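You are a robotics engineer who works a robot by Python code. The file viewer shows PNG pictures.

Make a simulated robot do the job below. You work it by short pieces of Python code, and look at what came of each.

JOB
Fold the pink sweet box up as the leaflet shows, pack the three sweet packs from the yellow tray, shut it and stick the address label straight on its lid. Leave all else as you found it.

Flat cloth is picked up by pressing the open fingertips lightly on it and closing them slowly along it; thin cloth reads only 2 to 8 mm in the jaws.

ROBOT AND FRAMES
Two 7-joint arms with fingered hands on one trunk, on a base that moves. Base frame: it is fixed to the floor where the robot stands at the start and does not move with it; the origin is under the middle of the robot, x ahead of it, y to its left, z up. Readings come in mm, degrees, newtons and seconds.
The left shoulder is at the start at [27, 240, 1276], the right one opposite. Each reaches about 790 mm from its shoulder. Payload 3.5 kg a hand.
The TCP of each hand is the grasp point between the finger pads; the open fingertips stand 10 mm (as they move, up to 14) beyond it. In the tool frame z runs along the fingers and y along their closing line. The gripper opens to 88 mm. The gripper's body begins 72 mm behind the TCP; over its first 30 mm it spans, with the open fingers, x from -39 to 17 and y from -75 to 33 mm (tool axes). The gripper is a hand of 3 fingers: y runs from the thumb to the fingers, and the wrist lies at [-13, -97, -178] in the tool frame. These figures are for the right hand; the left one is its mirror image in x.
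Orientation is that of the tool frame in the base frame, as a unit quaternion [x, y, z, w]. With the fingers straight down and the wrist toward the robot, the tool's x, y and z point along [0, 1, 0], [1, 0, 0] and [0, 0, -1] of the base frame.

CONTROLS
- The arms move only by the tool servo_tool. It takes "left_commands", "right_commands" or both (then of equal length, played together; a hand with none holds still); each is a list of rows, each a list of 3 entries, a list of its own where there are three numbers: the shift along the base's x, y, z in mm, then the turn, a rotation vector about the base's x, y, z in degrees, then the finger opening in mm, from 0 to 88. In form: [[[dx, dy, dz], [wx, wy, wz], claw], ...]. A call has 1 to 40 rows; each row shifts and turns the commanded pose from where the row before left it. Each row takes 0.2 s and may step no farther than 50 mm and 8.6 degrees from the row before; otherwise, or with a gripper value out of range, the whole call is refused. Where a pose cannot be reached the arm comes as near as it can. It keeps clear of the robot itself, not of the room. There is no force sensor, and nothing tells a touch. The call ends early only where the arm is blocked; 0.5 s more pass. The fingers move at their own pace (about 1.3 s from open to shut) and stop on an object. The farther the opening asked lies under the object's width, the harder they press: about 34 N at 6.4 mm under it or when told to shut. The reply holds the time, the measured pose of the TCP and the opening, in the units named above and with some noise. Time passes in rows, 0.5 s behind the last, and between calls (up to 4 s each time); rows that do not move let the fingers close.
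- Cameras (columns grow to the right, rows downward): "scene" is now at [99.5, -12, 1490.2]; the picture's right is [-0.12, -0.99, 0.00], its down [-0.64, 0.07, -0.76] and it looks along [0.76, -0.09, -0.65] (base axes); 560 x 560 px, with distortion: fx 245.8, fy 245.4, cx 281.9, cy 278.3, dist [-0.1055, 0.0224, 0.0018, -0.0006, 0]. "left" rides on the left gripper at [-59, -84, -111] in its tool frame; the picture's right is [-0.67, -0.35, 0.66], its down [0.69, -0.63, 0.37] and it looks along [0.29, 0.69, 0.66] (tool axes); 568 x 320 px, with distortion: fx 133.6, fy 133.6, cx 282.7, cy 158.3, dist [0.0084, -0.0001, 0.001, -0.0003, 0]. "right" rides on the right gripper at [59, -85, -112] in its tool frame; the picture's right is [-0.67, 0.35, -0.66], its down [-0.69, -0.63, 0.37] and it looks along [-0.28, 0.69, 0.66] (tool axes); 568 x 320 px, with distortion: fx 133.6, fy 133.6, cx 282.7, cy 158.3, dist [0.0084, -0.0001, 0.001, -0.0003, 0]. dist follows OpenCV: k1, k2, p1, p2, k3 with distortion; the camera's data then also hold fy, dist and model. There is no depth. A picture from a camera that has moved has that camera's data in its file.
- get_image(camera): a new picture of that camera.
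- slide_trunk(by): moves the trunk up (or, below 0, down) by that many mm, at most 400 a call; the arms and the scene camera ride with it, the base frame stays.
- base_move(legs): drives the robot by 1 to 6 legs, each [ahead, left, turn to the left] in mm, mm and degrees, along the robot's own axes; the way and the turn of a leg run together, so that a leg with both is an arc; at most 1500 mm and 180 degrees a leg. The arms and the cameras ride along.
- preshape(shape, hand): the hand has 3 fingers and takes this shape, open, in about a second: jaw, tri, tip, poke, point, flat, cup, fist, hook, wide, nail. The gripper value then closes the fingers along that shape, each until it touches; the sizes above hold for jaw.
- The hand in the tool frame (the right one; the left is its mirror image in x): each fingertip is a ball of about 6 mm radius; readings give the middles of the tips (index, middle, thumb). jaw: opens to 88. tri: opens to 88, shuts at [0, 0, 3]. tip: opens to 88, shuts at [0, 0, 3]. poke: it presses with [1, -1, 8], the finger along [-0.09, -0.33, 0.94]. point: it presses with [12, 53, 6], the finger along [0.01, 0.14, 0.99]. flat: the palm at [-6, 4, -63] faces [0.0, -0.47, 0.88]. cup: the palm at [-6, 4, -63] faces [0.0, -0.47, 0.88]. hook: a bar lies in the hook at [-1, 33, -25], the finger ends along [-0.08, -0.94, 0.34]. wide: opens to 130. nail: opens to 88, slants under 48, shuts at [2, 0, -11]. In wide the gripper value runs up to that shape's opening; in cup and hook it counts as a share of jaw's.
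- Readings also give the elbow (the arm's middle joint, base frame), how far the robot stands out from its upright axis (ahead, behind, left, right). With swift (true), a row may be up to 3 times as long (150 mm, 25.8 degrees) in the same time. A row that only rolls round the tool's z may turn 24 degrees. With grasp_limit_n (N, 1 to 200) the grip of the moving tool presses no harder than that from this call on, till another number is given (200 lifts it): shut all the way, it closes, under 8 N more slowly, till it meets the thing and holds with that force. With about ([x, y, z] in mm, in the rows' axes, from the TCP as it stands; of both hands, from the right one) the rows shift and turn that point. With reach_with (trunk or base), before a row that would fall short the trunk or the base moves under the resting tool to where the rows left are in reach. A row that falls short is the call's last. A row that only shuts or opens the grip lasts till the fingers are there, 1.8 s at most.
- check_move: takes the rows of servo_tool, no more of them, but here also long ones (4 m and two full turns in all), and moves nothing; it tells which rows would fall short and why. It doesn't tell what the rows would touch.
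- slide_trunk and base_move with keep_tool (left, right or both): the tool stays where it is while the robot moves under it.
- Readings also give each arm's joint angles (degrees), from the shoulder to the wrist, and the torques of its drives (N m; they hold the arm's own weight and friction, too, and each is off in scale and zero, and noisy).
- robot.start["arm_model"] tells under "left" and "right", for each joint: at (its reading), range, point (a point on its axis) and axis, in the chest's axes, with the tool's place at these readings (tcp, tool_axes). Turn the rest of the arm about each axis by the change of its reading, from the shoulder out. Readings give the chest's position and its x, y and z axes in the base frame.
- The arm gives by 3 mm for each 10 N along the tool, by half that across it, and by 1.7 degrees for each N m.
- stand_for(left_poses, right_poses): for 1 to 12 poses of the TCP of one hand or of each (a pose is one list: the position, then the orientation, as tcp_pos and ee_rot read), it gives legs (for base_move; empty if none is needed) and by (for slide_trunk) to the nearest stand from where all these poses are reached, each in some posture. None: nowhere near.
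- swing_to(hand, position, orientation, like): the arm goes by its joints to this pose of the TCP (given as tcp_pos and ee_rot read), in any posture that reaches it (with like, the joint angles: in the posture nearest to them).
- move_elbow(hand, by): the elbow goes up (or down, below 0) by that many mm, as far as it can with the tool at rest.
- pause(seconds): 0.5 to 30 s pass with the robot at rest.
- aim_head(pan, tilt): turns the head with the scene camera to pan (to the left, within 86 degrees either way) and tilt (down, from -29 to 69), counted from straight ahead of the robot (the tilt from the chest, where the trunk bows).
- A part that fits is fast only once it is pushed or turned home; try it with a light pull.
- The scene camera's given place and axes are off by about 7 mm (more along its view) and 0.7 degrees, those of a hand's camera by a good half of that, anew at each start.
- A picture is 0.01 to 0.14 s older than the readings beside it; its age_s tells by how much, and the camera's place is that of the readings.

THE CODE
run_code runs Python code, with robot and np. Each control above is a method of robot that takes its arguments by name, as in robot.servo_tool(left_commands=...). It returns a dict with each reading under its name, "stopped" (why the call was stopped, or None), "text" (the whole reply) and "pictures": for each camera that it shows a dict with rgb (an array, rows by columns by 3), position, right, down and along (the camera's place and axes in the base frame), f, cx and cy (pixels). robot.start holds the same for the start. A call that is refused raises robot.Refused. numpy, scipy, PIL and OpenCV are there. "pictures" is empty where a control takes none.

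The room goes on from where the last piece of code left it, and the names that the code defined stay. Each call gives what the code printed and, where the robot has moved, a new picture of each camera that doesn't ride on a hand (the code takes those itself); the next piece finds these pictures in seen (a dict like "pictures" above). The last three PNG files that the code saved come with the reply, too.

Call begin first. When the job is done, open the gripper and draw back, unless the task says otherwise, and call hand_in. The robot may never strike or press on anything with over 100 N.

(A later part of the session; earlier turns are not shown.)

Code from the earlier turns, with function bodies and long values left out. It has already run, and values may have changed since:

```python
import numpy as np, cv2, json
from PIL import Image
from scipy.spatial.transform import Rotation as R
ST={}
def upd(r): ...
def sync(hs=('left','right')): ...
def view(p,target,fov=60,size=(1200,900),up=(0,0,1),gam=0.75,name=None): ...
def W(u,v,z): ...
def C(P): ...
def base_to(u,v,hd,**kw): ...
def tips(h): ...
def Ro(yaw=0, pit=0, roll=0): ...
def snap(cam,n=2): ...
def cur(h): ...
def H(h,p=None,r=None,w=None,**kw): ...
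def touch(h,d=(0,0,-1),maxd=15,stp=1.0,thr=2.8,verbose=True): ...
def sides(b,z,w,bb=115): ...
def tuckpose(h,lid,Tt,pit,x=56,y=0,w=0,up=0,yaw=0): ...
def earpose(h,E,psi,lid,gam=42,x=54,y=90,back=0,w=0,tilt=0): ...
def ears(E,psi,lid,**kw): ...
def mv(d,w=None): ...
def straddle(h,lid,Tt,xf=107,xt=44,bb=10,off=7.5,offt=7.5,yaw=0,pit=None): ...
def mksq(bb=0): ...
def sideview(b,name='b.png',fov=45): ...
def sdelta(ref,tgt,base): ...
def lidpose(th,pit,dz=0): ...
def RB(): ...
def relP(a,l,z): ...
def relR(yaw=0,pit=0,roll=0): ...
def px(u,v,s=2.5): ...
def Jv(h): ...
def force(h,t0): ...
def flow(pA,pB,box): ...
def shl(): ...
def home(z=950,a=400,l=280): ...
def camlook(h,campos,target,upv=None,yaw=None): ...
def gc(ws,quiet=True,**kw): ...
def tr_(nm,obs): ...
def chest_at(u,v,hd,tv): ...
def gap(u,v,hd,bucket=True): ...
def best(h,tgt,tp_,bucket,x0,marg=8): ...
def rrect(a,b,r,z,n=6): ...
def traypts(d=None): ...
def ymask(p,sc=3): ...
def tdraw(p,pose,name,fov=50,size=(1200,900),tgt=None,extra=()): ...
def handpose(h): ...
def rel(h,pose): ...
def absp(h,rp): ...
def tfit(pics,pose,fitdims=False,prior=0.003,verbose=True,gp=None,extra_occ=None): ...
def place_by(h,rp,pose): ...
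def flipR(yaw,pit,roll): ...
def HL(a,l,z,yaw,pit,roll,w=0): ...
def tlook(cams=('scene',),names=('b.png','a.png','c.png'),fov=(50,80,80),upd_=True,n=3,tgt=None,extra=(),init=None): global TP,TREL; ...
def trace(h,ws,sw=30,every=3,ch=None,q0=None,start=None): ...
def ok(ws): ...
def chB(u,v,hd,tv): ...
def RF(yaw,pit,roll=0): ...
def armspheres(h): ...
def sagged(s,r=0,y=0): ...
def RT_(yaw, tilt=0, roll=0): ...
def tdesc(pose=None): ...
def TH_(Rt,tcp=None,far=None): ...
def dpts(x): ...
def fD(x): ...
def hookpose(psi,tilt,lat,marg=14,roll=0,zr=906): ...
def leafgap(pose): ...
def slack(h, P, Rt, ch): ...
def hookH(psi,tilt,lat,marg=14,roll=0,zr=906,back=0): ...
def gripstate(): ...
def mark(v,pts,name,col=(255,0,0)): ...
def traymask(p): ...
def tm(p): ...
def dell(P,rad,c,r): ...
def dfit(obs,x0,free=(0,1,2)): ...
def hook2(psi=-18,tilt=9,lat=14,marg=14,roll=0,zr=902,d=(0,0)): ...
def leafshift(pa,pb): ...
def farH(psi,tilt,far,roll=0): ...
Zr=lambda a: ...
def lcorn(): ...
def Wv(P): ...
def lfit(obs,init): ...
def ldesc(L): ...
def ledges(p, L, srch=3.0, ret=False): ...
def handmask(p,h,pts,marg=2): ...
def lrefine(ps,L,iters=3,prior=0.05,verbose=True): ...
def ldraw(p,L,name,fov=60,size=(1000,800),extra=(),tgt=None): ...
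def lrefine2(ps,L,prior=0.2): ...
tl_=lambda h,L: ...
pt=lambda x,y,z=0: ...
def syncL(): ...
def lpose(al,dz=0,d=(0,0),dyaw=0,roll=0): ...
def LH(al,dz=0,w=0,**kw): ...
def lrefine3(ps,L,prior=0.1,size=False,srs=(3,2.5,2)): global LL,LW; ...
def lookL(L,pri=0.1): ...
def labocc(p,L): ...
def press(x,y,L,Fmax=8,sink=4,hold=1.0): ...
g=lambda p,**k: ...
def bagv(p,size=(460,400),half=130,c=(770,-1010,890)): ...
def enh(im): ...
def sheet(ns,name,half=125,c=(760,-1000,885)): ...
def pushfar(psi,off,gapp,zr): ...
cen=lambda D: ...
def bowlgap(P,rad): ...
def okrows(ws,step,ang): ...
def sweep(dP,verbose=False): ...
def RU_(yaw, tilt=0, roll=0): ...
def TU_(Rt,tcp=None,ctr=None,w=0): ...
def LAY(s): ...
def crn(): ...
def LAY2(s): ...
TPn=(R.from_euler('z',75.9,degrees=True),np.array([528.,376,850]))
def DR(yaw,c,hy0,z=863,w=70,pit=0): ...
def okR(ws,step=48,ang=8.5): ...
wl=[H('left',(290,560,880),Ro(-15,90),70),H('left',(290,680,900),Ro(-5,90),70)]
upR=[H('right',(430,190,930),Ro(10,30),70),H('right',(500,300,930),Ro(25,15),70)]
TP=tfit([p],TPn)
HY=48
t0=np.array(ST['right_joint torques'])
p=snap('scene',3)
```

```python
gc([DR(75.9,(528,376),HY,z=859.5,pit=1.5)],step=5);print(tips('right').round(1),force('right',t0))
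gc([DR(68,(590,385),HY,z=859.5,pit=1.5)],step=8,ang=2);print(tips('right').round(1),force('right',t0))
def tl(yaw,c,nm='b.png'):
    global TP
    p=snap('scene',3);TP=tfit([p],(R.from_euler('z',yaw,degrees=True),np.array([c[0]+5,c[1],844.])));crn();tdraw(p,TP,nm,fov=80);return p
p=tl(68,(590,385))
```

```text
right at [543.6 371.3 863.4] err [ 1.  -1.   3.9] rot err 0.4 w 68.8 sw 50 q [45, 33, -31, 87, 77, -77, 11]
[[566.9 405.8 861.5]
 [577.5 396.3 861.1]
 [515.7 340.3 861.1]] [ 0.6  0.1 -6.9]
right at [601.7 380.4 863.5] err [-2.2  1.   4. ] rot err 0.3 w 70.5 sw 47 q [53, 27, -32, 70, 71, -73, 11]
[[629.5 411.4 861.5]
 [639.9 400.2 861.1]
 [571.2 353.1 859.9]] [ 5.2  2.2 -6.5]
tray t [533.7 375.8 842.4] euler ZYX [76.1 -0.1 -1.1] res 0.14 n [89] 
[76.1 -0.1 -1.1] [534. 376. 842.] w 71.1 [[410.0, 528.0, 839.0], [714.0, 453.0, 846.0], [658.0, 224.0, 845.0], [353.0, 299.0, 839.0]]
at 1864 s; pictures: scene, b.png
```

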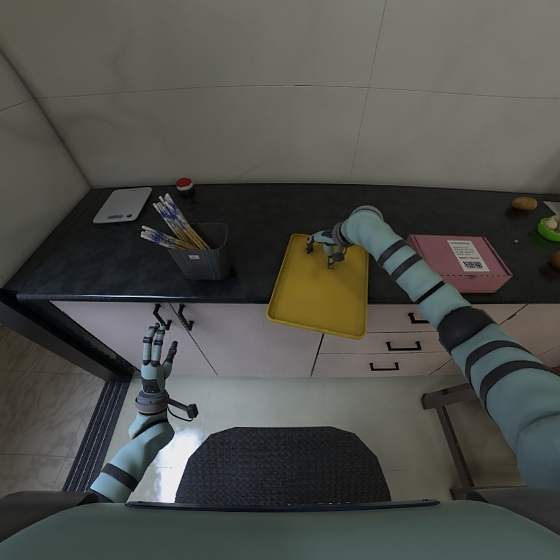

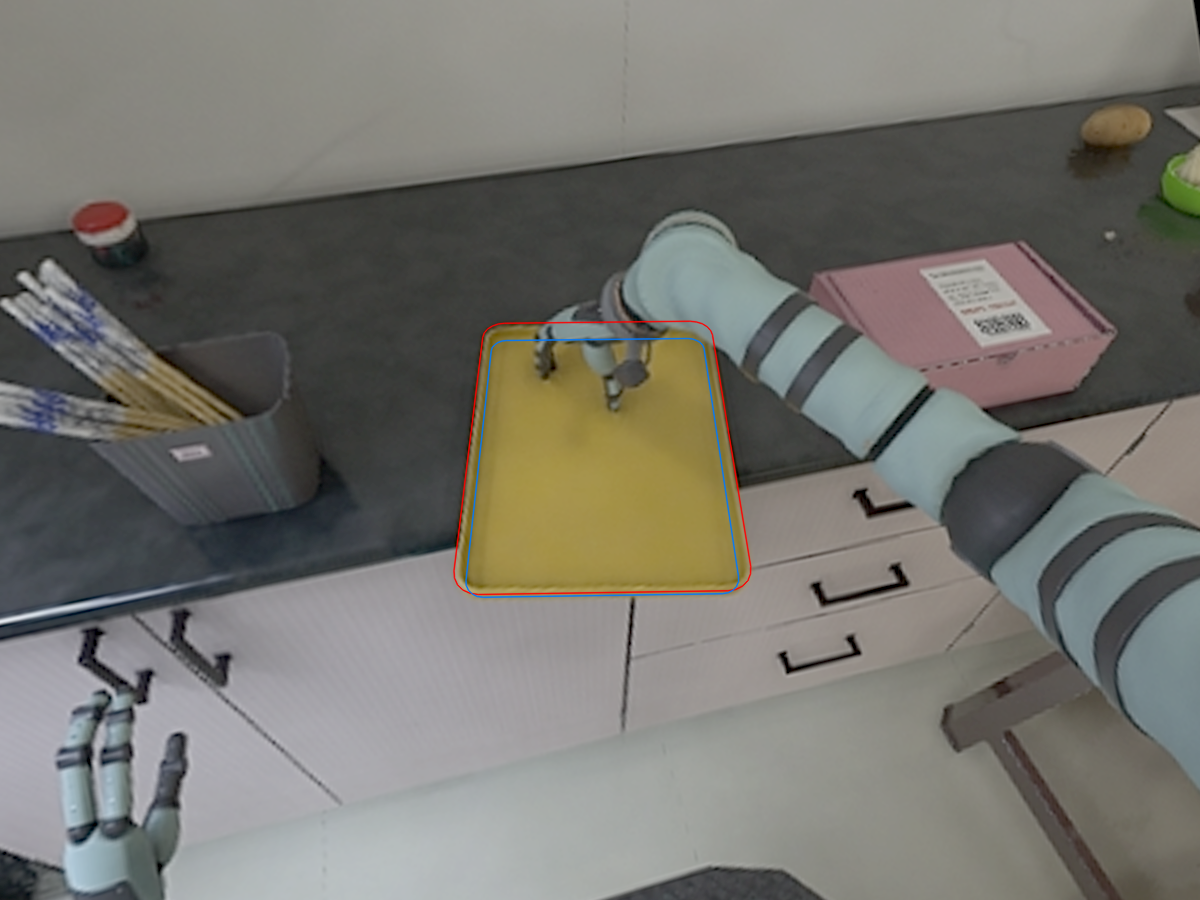

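```python
gc([H('right',cur('right')+[0,0,25])],step=10,verbose=False)
RHO=108.
def pushpath(yaw,c,pt,fd,L,n=10):
    # pt: contact in tray frame, fd: force dir in tray frame; returns list of (contact pos, push dir deg, yaw, centre)
    pt=np.array(pt,float);fd=np.array(fd,float);c=np.array(c,float);m=pt[0]*fd[1]-pt[1]*fd[0];out=[]
    r2=lambda a:np.array([[np.cos(a),-np.sin(a)],[np.sin(a),np.cos(a)]]);a=np.radians(yaw)
    N=n*10
    for k in range(N+1):
        if k%10==0: out.append((c+r2(a)@pt,np.degrees(a+np.arctan2(fd[1],fd[0])),np.degrees(a),c.copy()))
        ds=L/N/(1+m*m/RHO**2);c=c+r2(a)@fd*ds;a+=ds*m/RHO**2
    return out
def PW(cp,dirn,z,pit,off=12,w=4):
    d=np.array([np.cos(np.radians(dirn)),np.sin(np.radians(dirn))]);q=cp-d*off
    return H('right',(q[0],q[1],z),Ro(dirn,pit),w)
pp=pushpath(76,(528,376),(75,-153),(0,-1),50,5)
for q in pp: print(q[0].round(0),round(q[1]),round(q[2],1),q[3].round(0))
ws=[PW(pp[0][0],pp[0][1],890,8,off=35),PW(pp[0][0],pp[0][1],866,8,off=30)]+[PW(q[0],q[1],866,8) for q in pp]
print(okR(ws,30,7))
pq=pushpath(pp[-1][2],pp[-1][3],(-123,130),(1,0),235,8)
for q in pq: print(q[0].round(0),round(q[1]),round(q[2],1),q[3].round(0),(q[3]+R.from_euler('z',q[2],degrees=True).apply([120,159,0])[:2]).round(0),(q[3]+R.from_euler('z',q[2],degrees=True).apply([-120,-159,0])[:2]).round(0))
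```

```text
[695. 412.] -14 76.0 [528. 376.]
[703. 403.] -16 73.5 [535. 374.]
[710. 393.] -19 71.0 [541. 372.]
[717. 384.] -21 68.5 [547. 370.]
[724. 374.] -24 66.1 [554. 367.]
[730. 364.] -26 63.6 [560. 364.]
right hand would fall short: row 14, 15 (row 14: the arm is stretched; short by 4.0 mm and 1.0 degrees; the last pose is in reach with the trunk moved by -100.0 mm; with reach_with the robot looks for a place from which the rows are in reach)
right fingertips 
[388. 312.] 64 63.6 [560. 364.] [471. 543.] [649. 186.]
[389. 346.] 56 55.9 [566. 375.] [501. 563.] [630. 186.]
[394. 379.] 48 48.3 [573. 384.] [534. 580.] [612. 189.]
[403. 411.] 41 40.6 [581. 393.] [569. 592.] [594. 194.]
[417. 442.] 33 32.9 [591. 400.] [605. 599.] [577. 201.]
[435. 471.] 25 25.3 [601. 406.] [642. 601.] [561. 211.]
[456. 497.] 18 17.6 [613. 410.] [679. 598.] [546. 223.]
[481. 520.] 10 10.0 [624. 413.] [715. 591.] [533. 236.]
[508. 540.] 2 2.3 [636. 415.] [750. 578.] [522. 251.]
at 1865 s; pictures: scene
```

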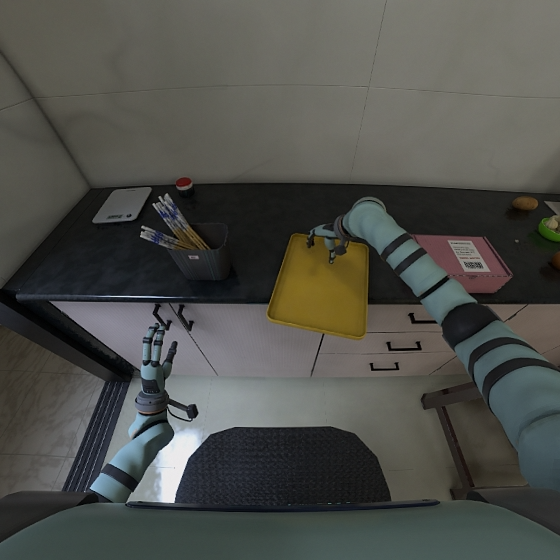

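```python
def PW(cp,dirn,z,pit,off=12,w=4,hy=None):
    d=np.array([np.cos(np.radians(dirn)),np.sin(np.radians(dirn))]);q=cp-d*off
    return H('right',(q[0],q[1],z),Ro(dirn if hy is None else hy,pit),w)
pp=pushpath(76,(528,376),(75,-153),(0,-1),42,4)
wa=[PW(pp[0][0],pp[0][1],890,10,off=35,hy=8),PW(pp[0][0],pp[0][1],866,10,off=30,hy=8)];wb=[PW(q[0],q[1],866,10,hy=8) for q in pp]
print(okR(wa+wb,30,7))
gc(wa,step=15,ang=6);print(tips('right').round(1))
gc(wb,step=5,ang=3);print(tips('right').round(1))
p=tl(pp[-1][2],pp[-1][3])
```

```text
OK 11
right at [663.6 418.4 866.4] err [-1.8 -0.6  0.4] rot err 0.3 w 8.8 sw 42 q [58, 15, -33, 60, 34, -66, 52]
[[671.8 424.6 863.9]
 [674.6 411.4 864. ]
 [649.4 416.6 861. ]]
right at [713.3 377.9 868. ] err [-0.9  1.2  2. ] rot err 0.3 w 4.0 sw 45 q [67, 15, -32, 38, 40, -51, 36]
[[721.  383.8 866.7]
 [721.7 370.6 865.7]
 [706.2 376.7 864.9]]
tray t [568.1 365.9 846.3] euler ZYX [67.2  1.1 -2.4] res 0.12 n [68] 
[67.2  1.1 -2.4] [568. 366. 846.] w 71.1 [[469.0, 535.0, 837.0], [758.0, 414.0, 850.0], [667.0, 197.0, 855.0], [378.0, 318.0, 842.0]]
at 1870 s; pictures: scene, b.png
```

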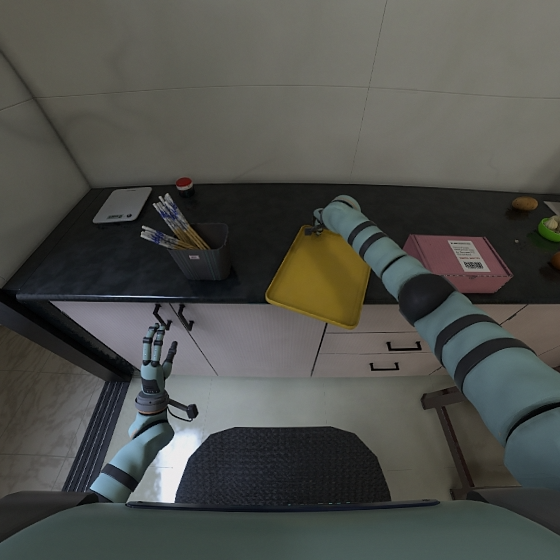

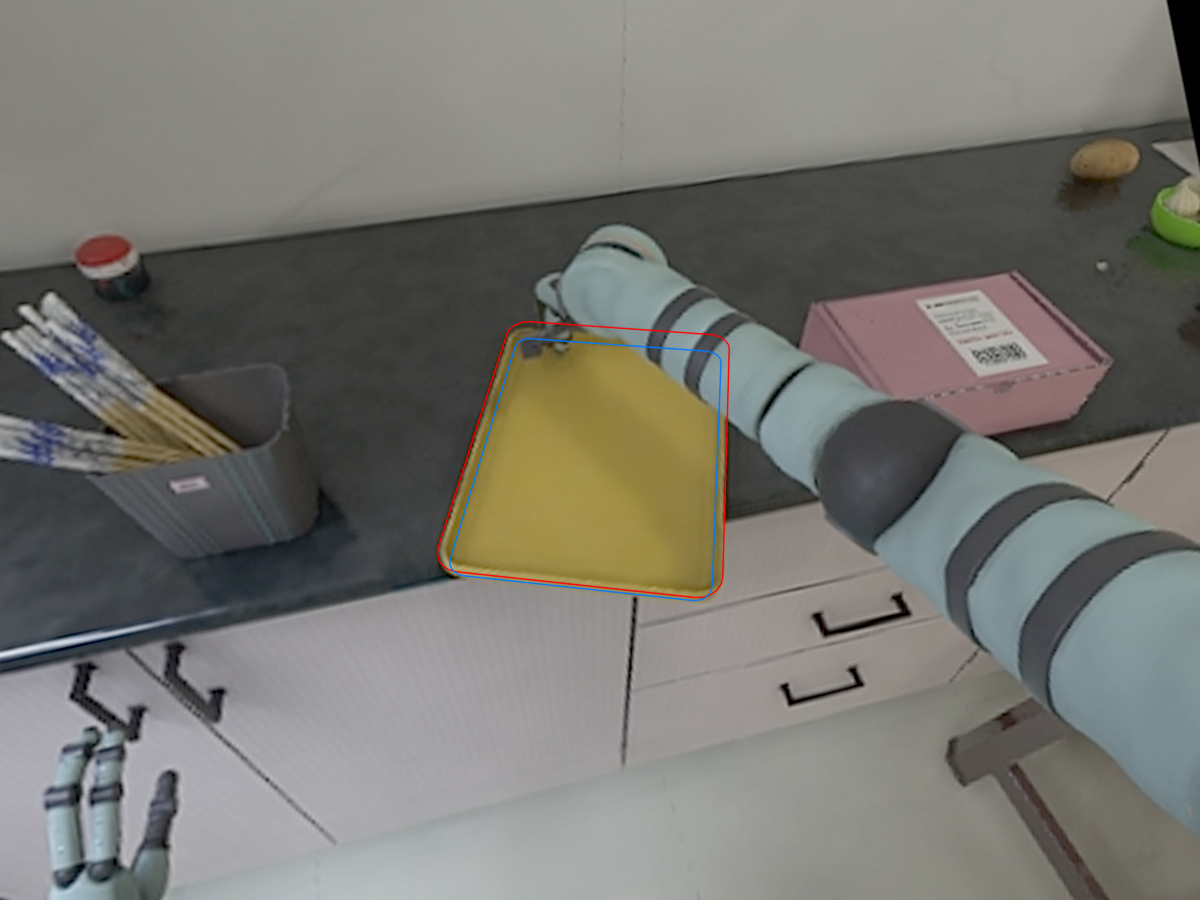

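```python
pq=pushpath(67.2,(562,366),(-123,122),(1,0),250,10)
for q in pq: print(q[0].round(0),round(q[1]),round(q[2],1),q[3].round(0),(q[3]+R.from_euler('z',q[2],degrees=True).apply([120,159,0])[:2]).round(0))
wa=[H('right',(695,383,872),Ro(8,10),4),H('right',(680,385,915),Ro(10,12),4),PW(pq[0][0],pq[0][1],915,18,off=40,hy=58),PW(pq[0][0],pq[0][1],863,18,off=35,hy=58)]
wb=[PW(q[0],q[1],863,18,hy=q[1]*0.85+1) for q in pq]
print(okR(wa+wb,40,8))
gc(wa,step=20,ang=6);print(tips('right').round(1))
gc(wb[:4],step=7,ang=3);print(tips('right').round(1))
p=tl(pq[3][2],pq[3][3]);print(pq[3])
```

```text
[402. 300.] 67 67.2 [562. 366.] [462. 538.]
[400. 329.] 61 60.6 [567. 376.] [487. 558.]
[402. 357.] 54 54.0 [573. 385.] [514. 576.]
[406. 386.] 47 47.5 [580. 394.] [544. 590.]
[415. 413.] 41 40.9 [587. 401.] [574. 600.]
[426. 440.] 34 34.3 [596. 408.] [606. 607.]
[440. 465.] 28 27.7 [605. 414.] [638. 610.]
[457. 488.] 21 21.1 [615. 418.] [670. 610.]
[476. 509.] 15 14.5 [626. 422.] [702. 606.]
[498. 528.] 8 8.0 [637. 424.] [733. 598.]
[522. 544.] 1 1.4 [648. 425.] [764. 587.]
OK 24
right at [389.3 265.4 864.6] err [ 0.9 -2.3  1.6] rot err 0.2 w 3.6 sw 69 q [7, 59, -16, 117, 98, -51, -24]
[[389.7 275.1 864.5]
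 [401.5 268.8 864.5]
 [385.9 259.6 860.6]]
right at [397.3 376.5 864.8] err [-1.1 -0.3  1.8] rot err 0.3 w 3.7 sw 42 q [12, 36, -24, 127, 52, -66, 22]
[[400.6 385.7 864.7]
 [409.8 374.8 863.3]
 [392.4 371.9 860.8]]
tray t [582.6 407.3 850.5] euler ZYX [53.3  0.7 -0.3] res 0.19 n [107] 
[53.3  0.7 -0.3] [583. 407. 850.] w 71.1 [[527.0, 596.0, 848.0], [779.0, 408.0, 850.0], [638.0, 219.0, 853.0], [386.0, 407.0, 851.0]]
(array([406.5, 385.6]), np.float64(47.45250932105233), np.float64(47.45250932105233), array([579.5, 393.7]))
at 1881 s; pictures: scene, b.png
```

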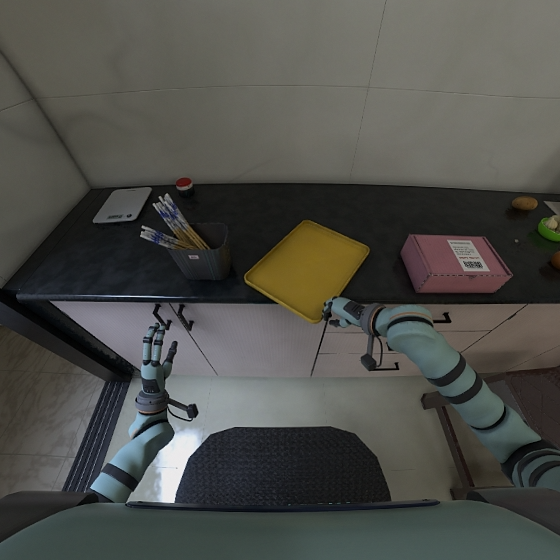

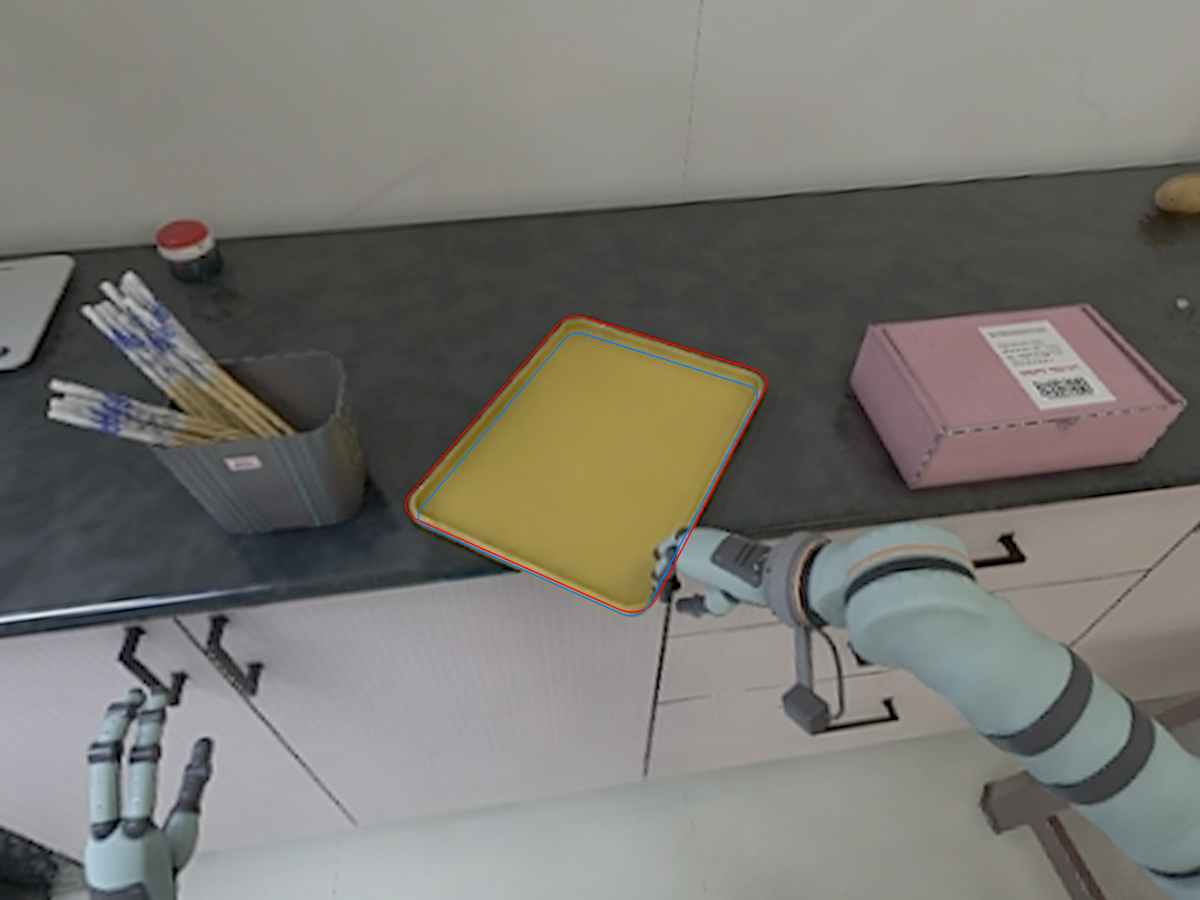

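```python
RHO=152.
pr=pushpath(53.3,(581,407),(-114,-128),(-1,0),108,5)
for q in pr: print(q[0].round(0),round(q[1]),round(q[2],1),q[3].round(0),(q[3]+R.from_euler('z',q[2],degrees=True).apply([-120,-159,0])[:2]).round(0))
c0=cur('right')
wa=[H('right',c0+[-12,-14,0],Ro(41,18),4),H('right',c0+[-12,-14,50],Ro(41,18),4),PW(pr[0][0],pr[0][1],915,-8,off=40,hy=40),PW(pr[0][0],pr[0][1],865.5,-8,off=30,hy=40)]
wb=[PW(q[0],q[1],865.5,-8,off=13,hy=q[2]*0.75) for q in pr]
print(okR(wa+wb,40,8))
gc(wa,step=20,ang=6);print(tips('right').round(1))
gc(wb,step=7,ang=3);print(tips('right').round(1))
p=tl(pr[-1][2],pr[-1][3])
```

```text
[615. 239.] 233 53.3 [581. 407.] [637. 216.]
[596. 227.] 229 49.3 [573. 397.] [615. 202.]
[575. 217.] 225 45.3 [565. 388.] [593. 191.]
[554. 208.] 221 41.3 [555. 379.] [570. 180.]
[532. 200.] 217 37.3 [546. 371.] [546. 172.]
[510. 194.] 213 33.2 [535. 364.] [522. 165.]
OK 18
right at [633.  262.9 866. ] err [-0.4 -0.2  0.5] rot err 0.3 w 4.0 sw 50 q [60, 32, -28, 50, 84, -80, -5]
[[635.7 271.6 862.2]
 [644.4 260.2 861.1]
 [627.2 257.8 865.2]]
right at [521.6 201.4 866.4] err [0.5 0.1 0.9] rot err 0.1 w 3.4 sw 59 q [37, 50, -24, 92, 80, -85, 28]
[[526.5 209.  862.6]
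 [531.8 195.7 861.5]
 [513.1 197.6 865.4]]
tray t [534.9 363.2 855.2] euler ZYX [32.2  1.7  0.1] res 0.20 n [105] 
[32.2  1.7  0.1] [535. 363. 855.] w 71.1 [[551.0, 559.0, 852.0], [718.0, 293.0, 851.0], [519.0, 167.0, 858.0], [351.0, 433.0, 859.0]]
at 1890 s; pictures: scene, b.png
```

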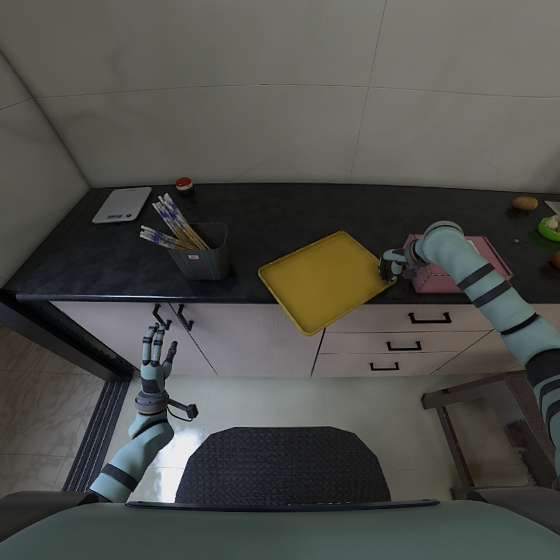

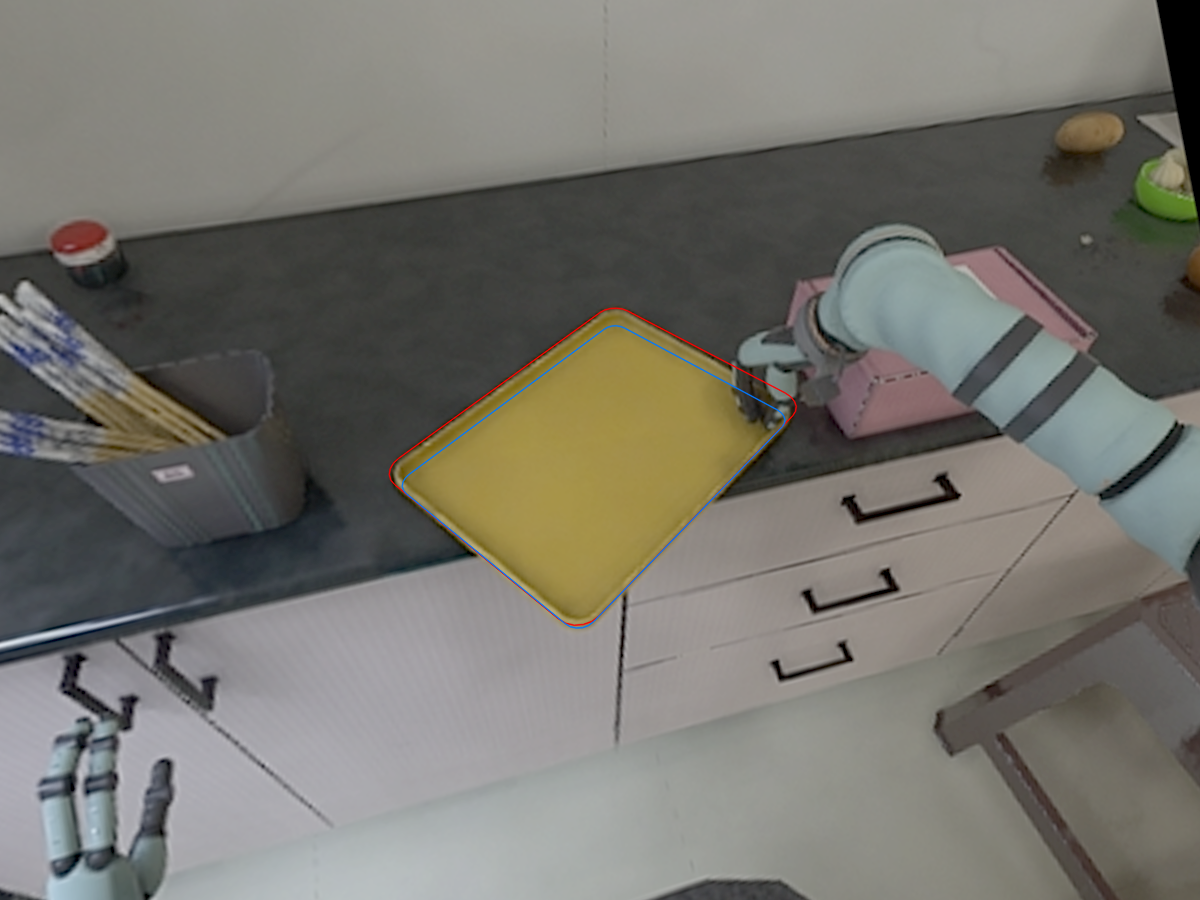

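```python
pq=pushpath(32.2,(535,363),(-123,130),(1,0),178,8)
for q in pq: print(q[0].round(0),round(q[1]),round(q[2],1),q[3].round(0))
c0=cur('right')
wa=[H('right',c0+[14,10,2],Ro(25,-5),4),H('right',c0+[14,14,50],Ro(25,0),4),PW(pq[0][0],pq[0][1],915,18,off=40,hy=32),PW(pq[0][0],pq[0][1],863,18,off=35,hy=32)]
wb=[PW(q[0],q[1],863,18,off=14,hy=max(q[1],8)) for q in pq]
print(okR(wa+wb,40,8))
gc(wa,step=20,ang=6);print(tips('right').round(1))
gc(wb[:7],step=7,ang=3);print(tips('right').round(1))
p=tl(pq[6][2],pq[6][3]);print(pq[6])
```

```text
[362. 407.] 32 32.2 [535. 363.]
[376. 426.] 28 28.1 [546. 369.]
[392. 444.] 24 23.9 [558. 375.]
[410. 461.] 20 19.8 [570. 380.]
[428. 476.] 16 15.6 [582. 384.]
[448. 490.] 11 11.5 [594. 387.]
[468. 502.] 7 7.3 [607. 389.]
[490. 513.] 3 3.2 [620. 390.]
[512. 523.] -1 -0.9 [633. 391.]
right hand would fall short: row 10 (row 10: joint 4 at its end (1 is at the shoulder); short by 27.0 mm and 2.0 degrees; another posture of the arm reaches the last pose; with reach_with the robot looks for a place from which the rows are in reach)
right fing
right hand would fall short: row 3 (row 3: joint 4 at its end (1 is at the shoulder); short by 28.0 mm and 2.0 degrees; another posture of the arm reaches the last pose; with reach_with the robot looks for a place from which the rows are in reach)
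right fingertips at the last pose, as now bent (base frame): [[391.0, 343.0, 863.0], [397.0, 330.0, 862.0], [378.0, 332.0, 858.0]]
Traceback (most recent call last):
  File "code378", line 8, in <module>
    gc(wa,step=20,ang=6);print(tips('right').round(1))
    ~~^^^^^^^^^^^^^^^^^^
  File "code197", line 10, in gc
    print(r['text']);raise RuntimeError('check failed, not moved')
                     ^^^^^^^^^^^^^^^^^^^^^^^^^^^^^^^^^^^^^^^^^^^^^
RuntimeError: check failed, not moved
at 1890 s; pictures: scene
```

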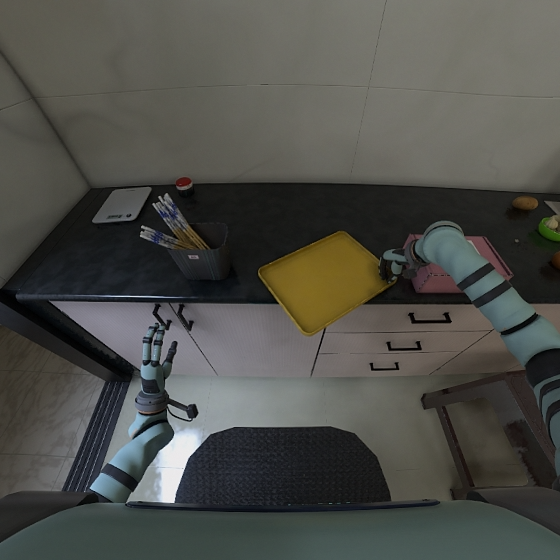

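```python
wa=[H('right',c0+[14,10,2],Ro(25,-5),4),H('right',c0+[14,14,40],Ro(25,0),4),PW(pq[0][0],pq[0][1],892,8,off=34,hy=32),PW(pq[0][0],pq[0][1],863,12,off=32,hy=32)]
wb=[PW(q[0],q[1],863,14,off=14,hy=max(q[1],8)) for q in pq]
t=okR(wa+wb,40,8);print(t)
if t.startswith('OK'):
    gc(wa,step=20,ang=6);print(tips('right').round(1))
    gc(wb[:7],step=7,ang=3);print(tips('right').round(1))
    p=tl(pq[6][2],pq[6][3]);print(pq[6])
```

```text
OK 19
right at [334.4 389.5 862.4] err [-0.2 -0.9 -0.6] rot err 0.3 w 3.6 sw 43 q [12, 39, -38, 139, 36, -82, 52]
[[339.  398.1 861.4]
 [346.3 385.8 860.1]
 [327.3 385.1 858.3]]
right at [453.2 500.2 865.1] err [-1.2 -0.4  2.1] rot err 0.4 w 3.8 sw 31 q [34, 12, -47, 108, 20, -100, 81]
[[461.  506.1 864.5]
 [462.4 493.2 864.4]
 [445.2 499.1 860.6]]
tray t [607.1 380.9 849.9] euler ZYX [ 6.1 -0.  -0.4] res 0.16 n [100] 
[ 6.1 -0.  -0.4] [607. 381. 850.] w 71.1 [[708.0, 550.0, 849.0], [741.0, 237.0, 851.0], [507.0, 212.0, 851.0], [473.0, 524.0, 849.0]]
(array([468.3, 502.4]), np.float64(7.343279335827843), np.float64(7.343279335827843), array([606.9, 389.1]))
at 1900 s; pictures: scene, b.png
```

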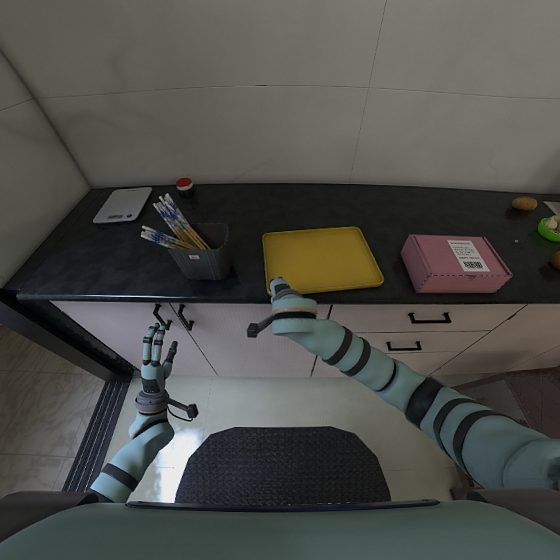

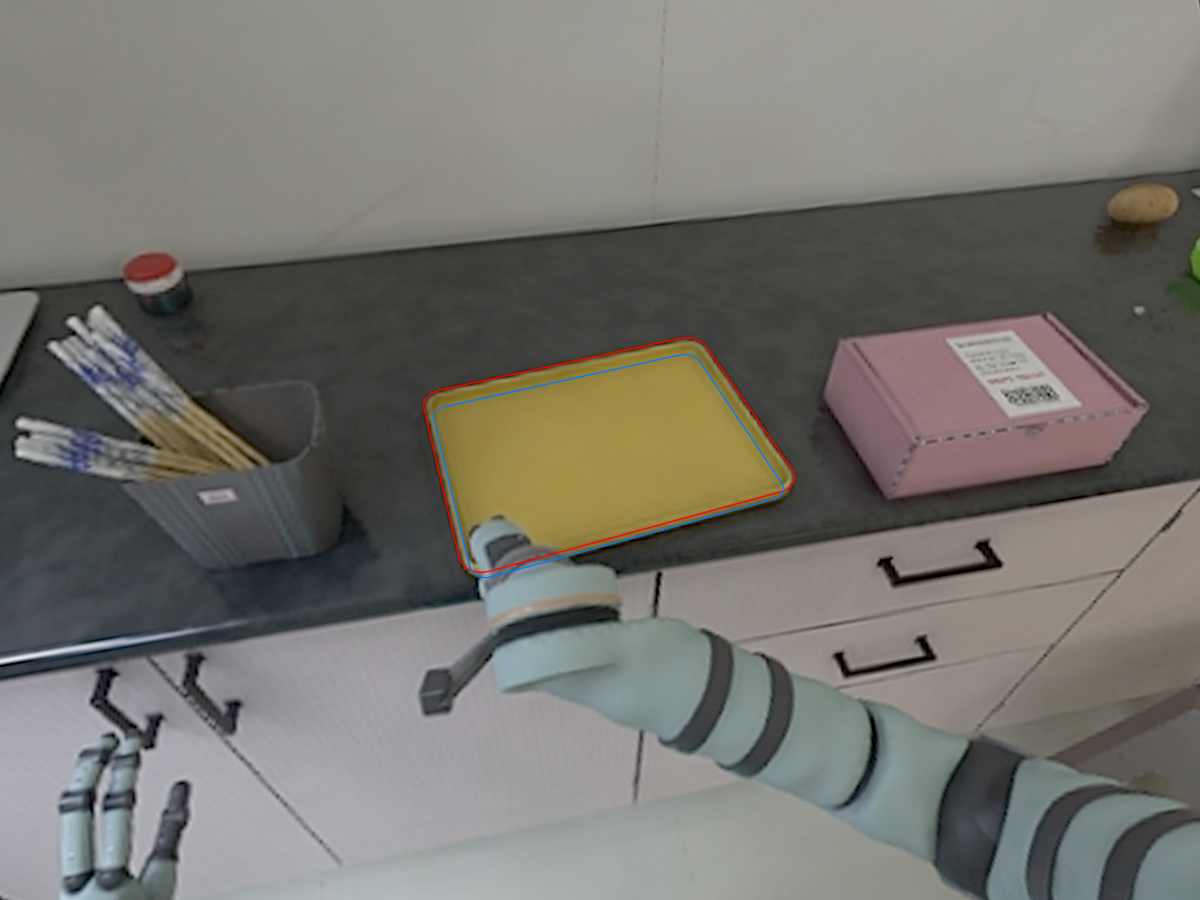

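```python
c0=cur('right')
gc([H('right',c0+[31,12,0],Ro(8,14),4)],step=6)
p=tl(-0.5,(625,382));ce=TP[1][:2].copy();ye=TP[0].as_euler('ZYX',degrees=True)[0]
c0=cur('right')
gc([H('right',c0+[-16,0,0],Ro(8,14),4),H('right',c0+[-16,-10,40],Ro(10,12),4),H('right',(615,192,905),Ro(30,5),4)],step=20,ang=6)
p=tl(ye,ce)
```

```text
right at [485.3 512.3 864.5] err [-0.1 -0.3  1.5] rot err 0.5 w 3.3 sw 32 q [38, 10, -45, 100, 20, -95, 79]
tray t [627.6 381.8 850.2] euler ZYX [ 1.1 -0.1 -0.1] res 0.18 n [95] 
[ 1.1 -0.1 -0.1] [628. 382. 850.] w 71.1 [[743.0, 541.0, 850.0], [749.0, 227.0, 851.0], [513.0, 223.0, 850.0], [507.0, 537.0, 850.0]]
right at [613.7 191.1 905.5] err [-1.3 -0.9  0.5] rot err 0.5 w 3.8 sw 54 q [47, 46, -22, 72, 85, -70, 2]
tray t [629.7 381.8 847.6] euler ZYX [ 0.9 -0.8 -0.6] res 0.16 n [118] 
[ 0.9 -0.8 -0.6] [630. 382. 848.] w 71.1 [[745.0, 541.0, 848.0], [750.0, 227.0, 851.0], [514.0, 223.0, 848.0], [509.0, 537.0, 844.0]]
at 1907 s; pictures: scene, b.png
```

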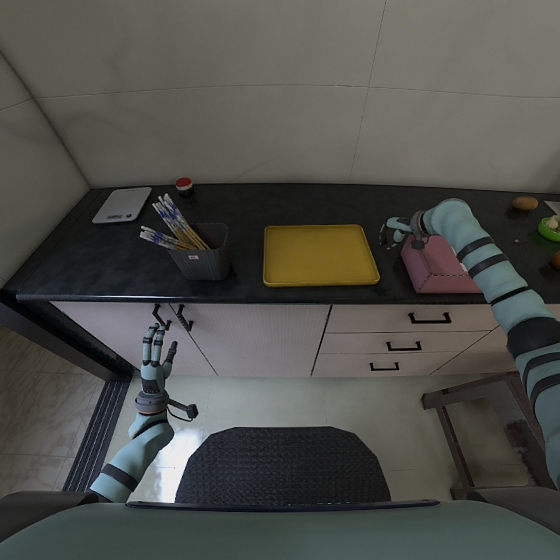

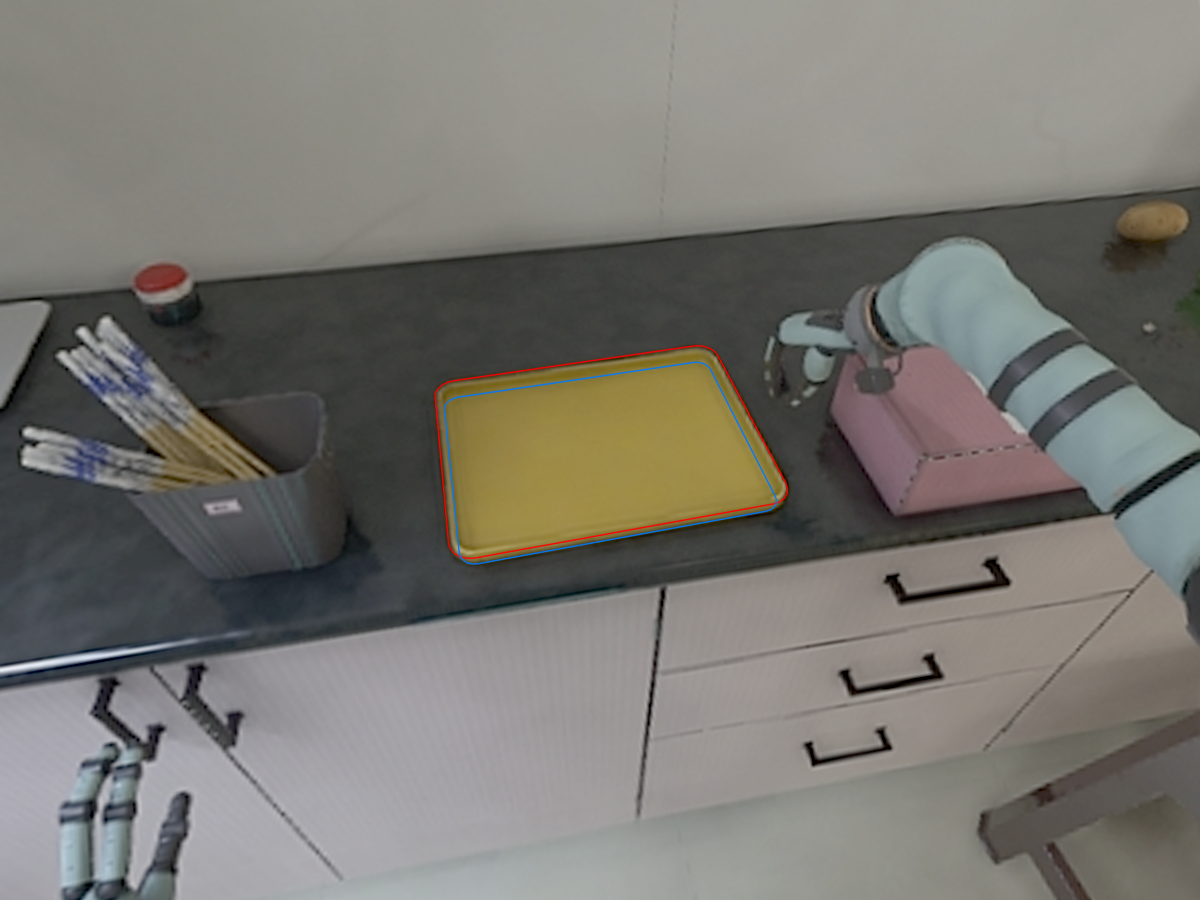

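```python
gc([H('right',(615,194,863),Ro(30,5),4)],step=12)
gc([H('right',(614,235,863),Ro(30,5),4)],step=6)
p=tl(0,(626,410))
dv=433.5-TP[1][1];print(dv)
if 10<dv<35:
    gc([H('right',(613,235+dv,863),Ro(30,5),4)],step=5)
c0=cur('right')
gc([H('right',c0+[0,-14,0],Ro(30,5),4),H('right',c0+[-10,-14,60],Ro(30,8),4),H('right',(400,220,930),Ro(20,25),4)],step=20,ang=6)
p=tl(-0.8,(625,433))
```

```text
right at [614.8 193.5 862.5] err [-0.2 -0.5 -0.5] rot err 0.3 w 3.8 sw 54 q [45, 43, -22, 68, 82, -65, -3]
right at [614.2 231.4 863.1] err [ 0.2 -3.6  0.1] rot err 0.5 w 4.1 sw 53 q [45, 41, -25, 72, 77, -65, 4]
tray t [628.7 409.1 847.9] euler ZYX [ 0.6 -0.8 -0.4] res 0.18 n [110] 
[ 0.6 -0.8 -0.4] [629. 409. 848.] w 71.1 [[745.0, 567.0, 848.0], [748.0, 253.0, 851.0], [512.0, 251.0, 848.0], [509.0, 565.0, 845.0]]
24.397477025397166
right at [611.5 256.3 862.9] err [-1.5 -3.1 -0.1] rot err 0.5 w 4.0 sw 52 q [46, 39, -26, 74, 74, -65, 8]
right at [398.6 218.  929.5] err [-1.4 -2.  -0.5] rot err 0.3 w 3.6 sw 59 q [-6, 51, 0, 136, 50, -54, 32]
tray t [627.5 434.  850.1] euler ZYX [ 0.5 -0.5 -0.1] res 0.18 n [118] 
[ 0.5 -0.5 -0.1] [628. 434. 850.] w 71.1 [[744.0, 592.0, 851.0], [747.0, 278.0, 851.0], [511.0, 276.0, 849.0], [508.0, 590.0, 849.0]]
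at 1915 s; pictures: scene, b.png
```

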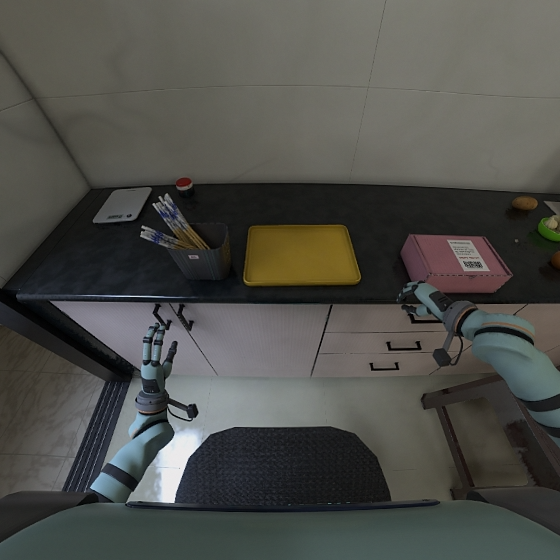

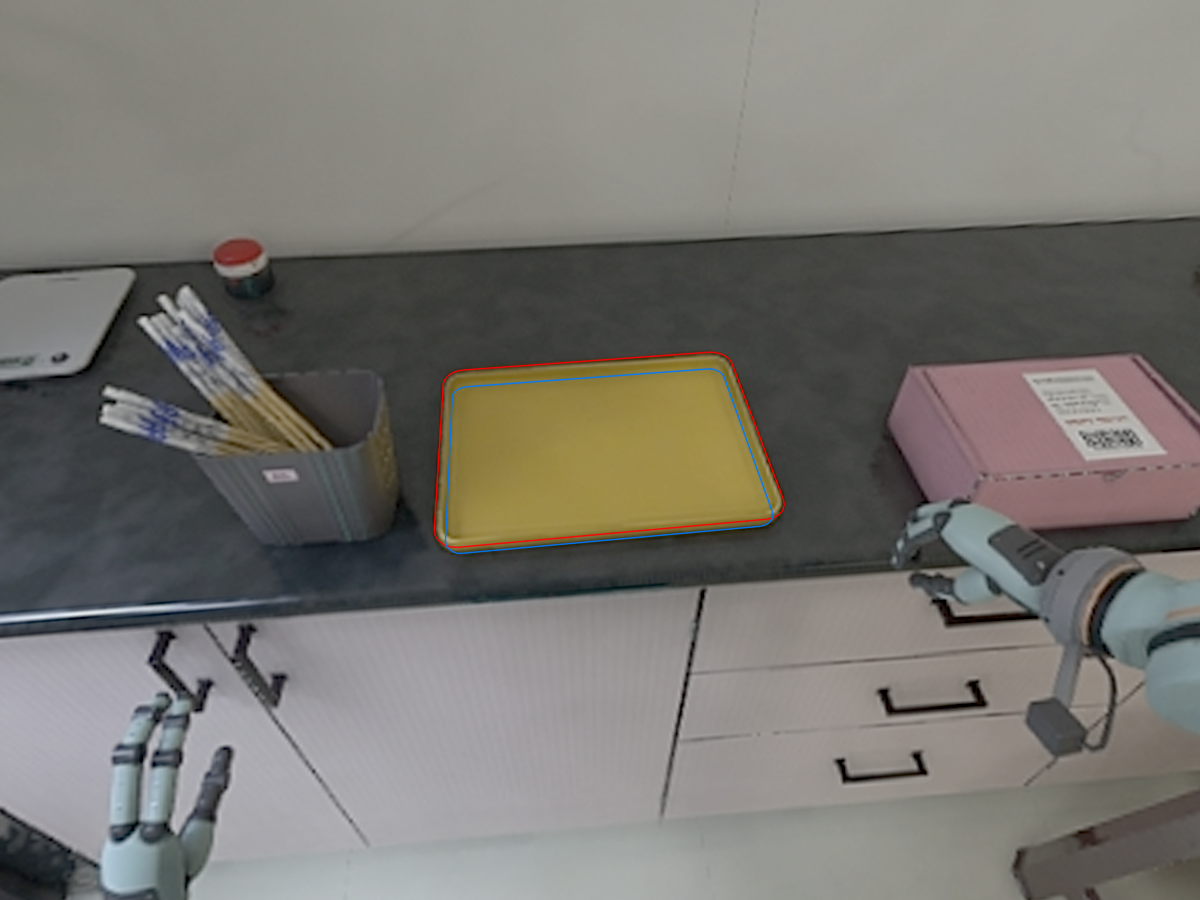

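```python
sync()
gc([{'right':(relP(330,-330,880),relR(10,25),80)}],step=20,ang=6)
gc([H('left',w=80)])
base_to(-250,490,-0.2)
r=upd(robot.slide_trunk(by=100));sync();shl()
print([ (a,gap(*a).min().round(0)) for a in [(-250,0,8.5),(-120,10,8.5),(0,0,8.5)]])
base_to(-250,40,8.5)
p0_=robot.start['pictures']['scene'];print(p0_['position'],p0_['along'],[k for k in robot.start.keys()])
```

```text
right at [318.4 157.7 878.6] err [ 1.6  1.9 -1.4] rot err 0.4 w 80.7 sw 67 q [-32, 44, 8, 138, 40, -39, 25]
left at [336.6 737.5 901. ] err [-1.3  0.7 -0.8] rot err 0.1 w 80.7 sw 39 q [-21, 24, -19, 106, 9, 66, -34]
base [-252.9  493.2    0. ] -0.09999999999999964
travel [-355.0, 100.0] chest [ -22.   -2. 1281.] shoulders [[17.0, 238.0, 1281.0], [17.0, -241.0, 1281.0]] bow 1.6 out [388.0, 262.0, 381.0, 535.0]
[((-250, 0, 8.5), np.float64(103.0)), ((-120, 10, 8.5), np.float64(94.0)), ((0, 0, 8.5), np.float64(67.0))]
base [-247.7   35.8    0. ] 8.9
[  99.5  -12.  1490.2] [ 0.8 -0.1 -0.6] ['stopped', 'text', 'time', 'left_tcp_pos', 'left_ee_rot', 'left_width', 'left_shape', 'left_fingertips', 'left_joint angles', 'left_joint torques', 'left_elbow', 'right_tcp_pos', 'right_ee_rot', 'right_width', 'right_shape', 'right_fingertips', 'right_joint angles', 'right_joint torques', 'right_elbow', 'trunk travel left (down, up)', 'robot x, y, heading', 'stands out', 'chest position', 'chest axes', 'head pan, tilt', 'pictures', 'arm_model']
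at 1925 s; pictures: scene
```

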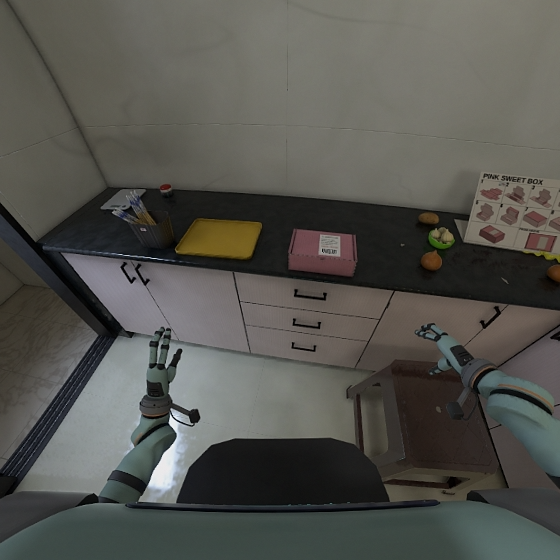

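```python
base_to(-15,8,8.5)
hp=robot.start['head pan, tilt'];print(hp)
r=upd(robot.aim_head(pan=hp[0],tilt=hp[1]))
p=snap('scene',4)
tg=W(650,-150,850)
a=view(p0_,tg,fov=112,size=(1400,600))['rgb'];b=view(p,tg,fov=112,size=(1400,600))['rgb']
Image.fromarray(np.vstack([a,b])).save('a.png')
tg=W(553,0,900)
view(p,tg,fov=35,size=(1000,750),name='b.png')
tg=W(780,-850,900)
a=view(p0_,tg,fov=45,size=(1000,600))['rgb'];b=view(p,tg,fov=45,size=(1000,600))['rgb']
Image.fromarray(np.vstack([a,b])).save('c.png')
```

```text
base [-18.3   8.9   0. ] 8.4
[-6.7, 38.4]
at 1928 s; pictures: scene, a.png, b.png, c.png
```

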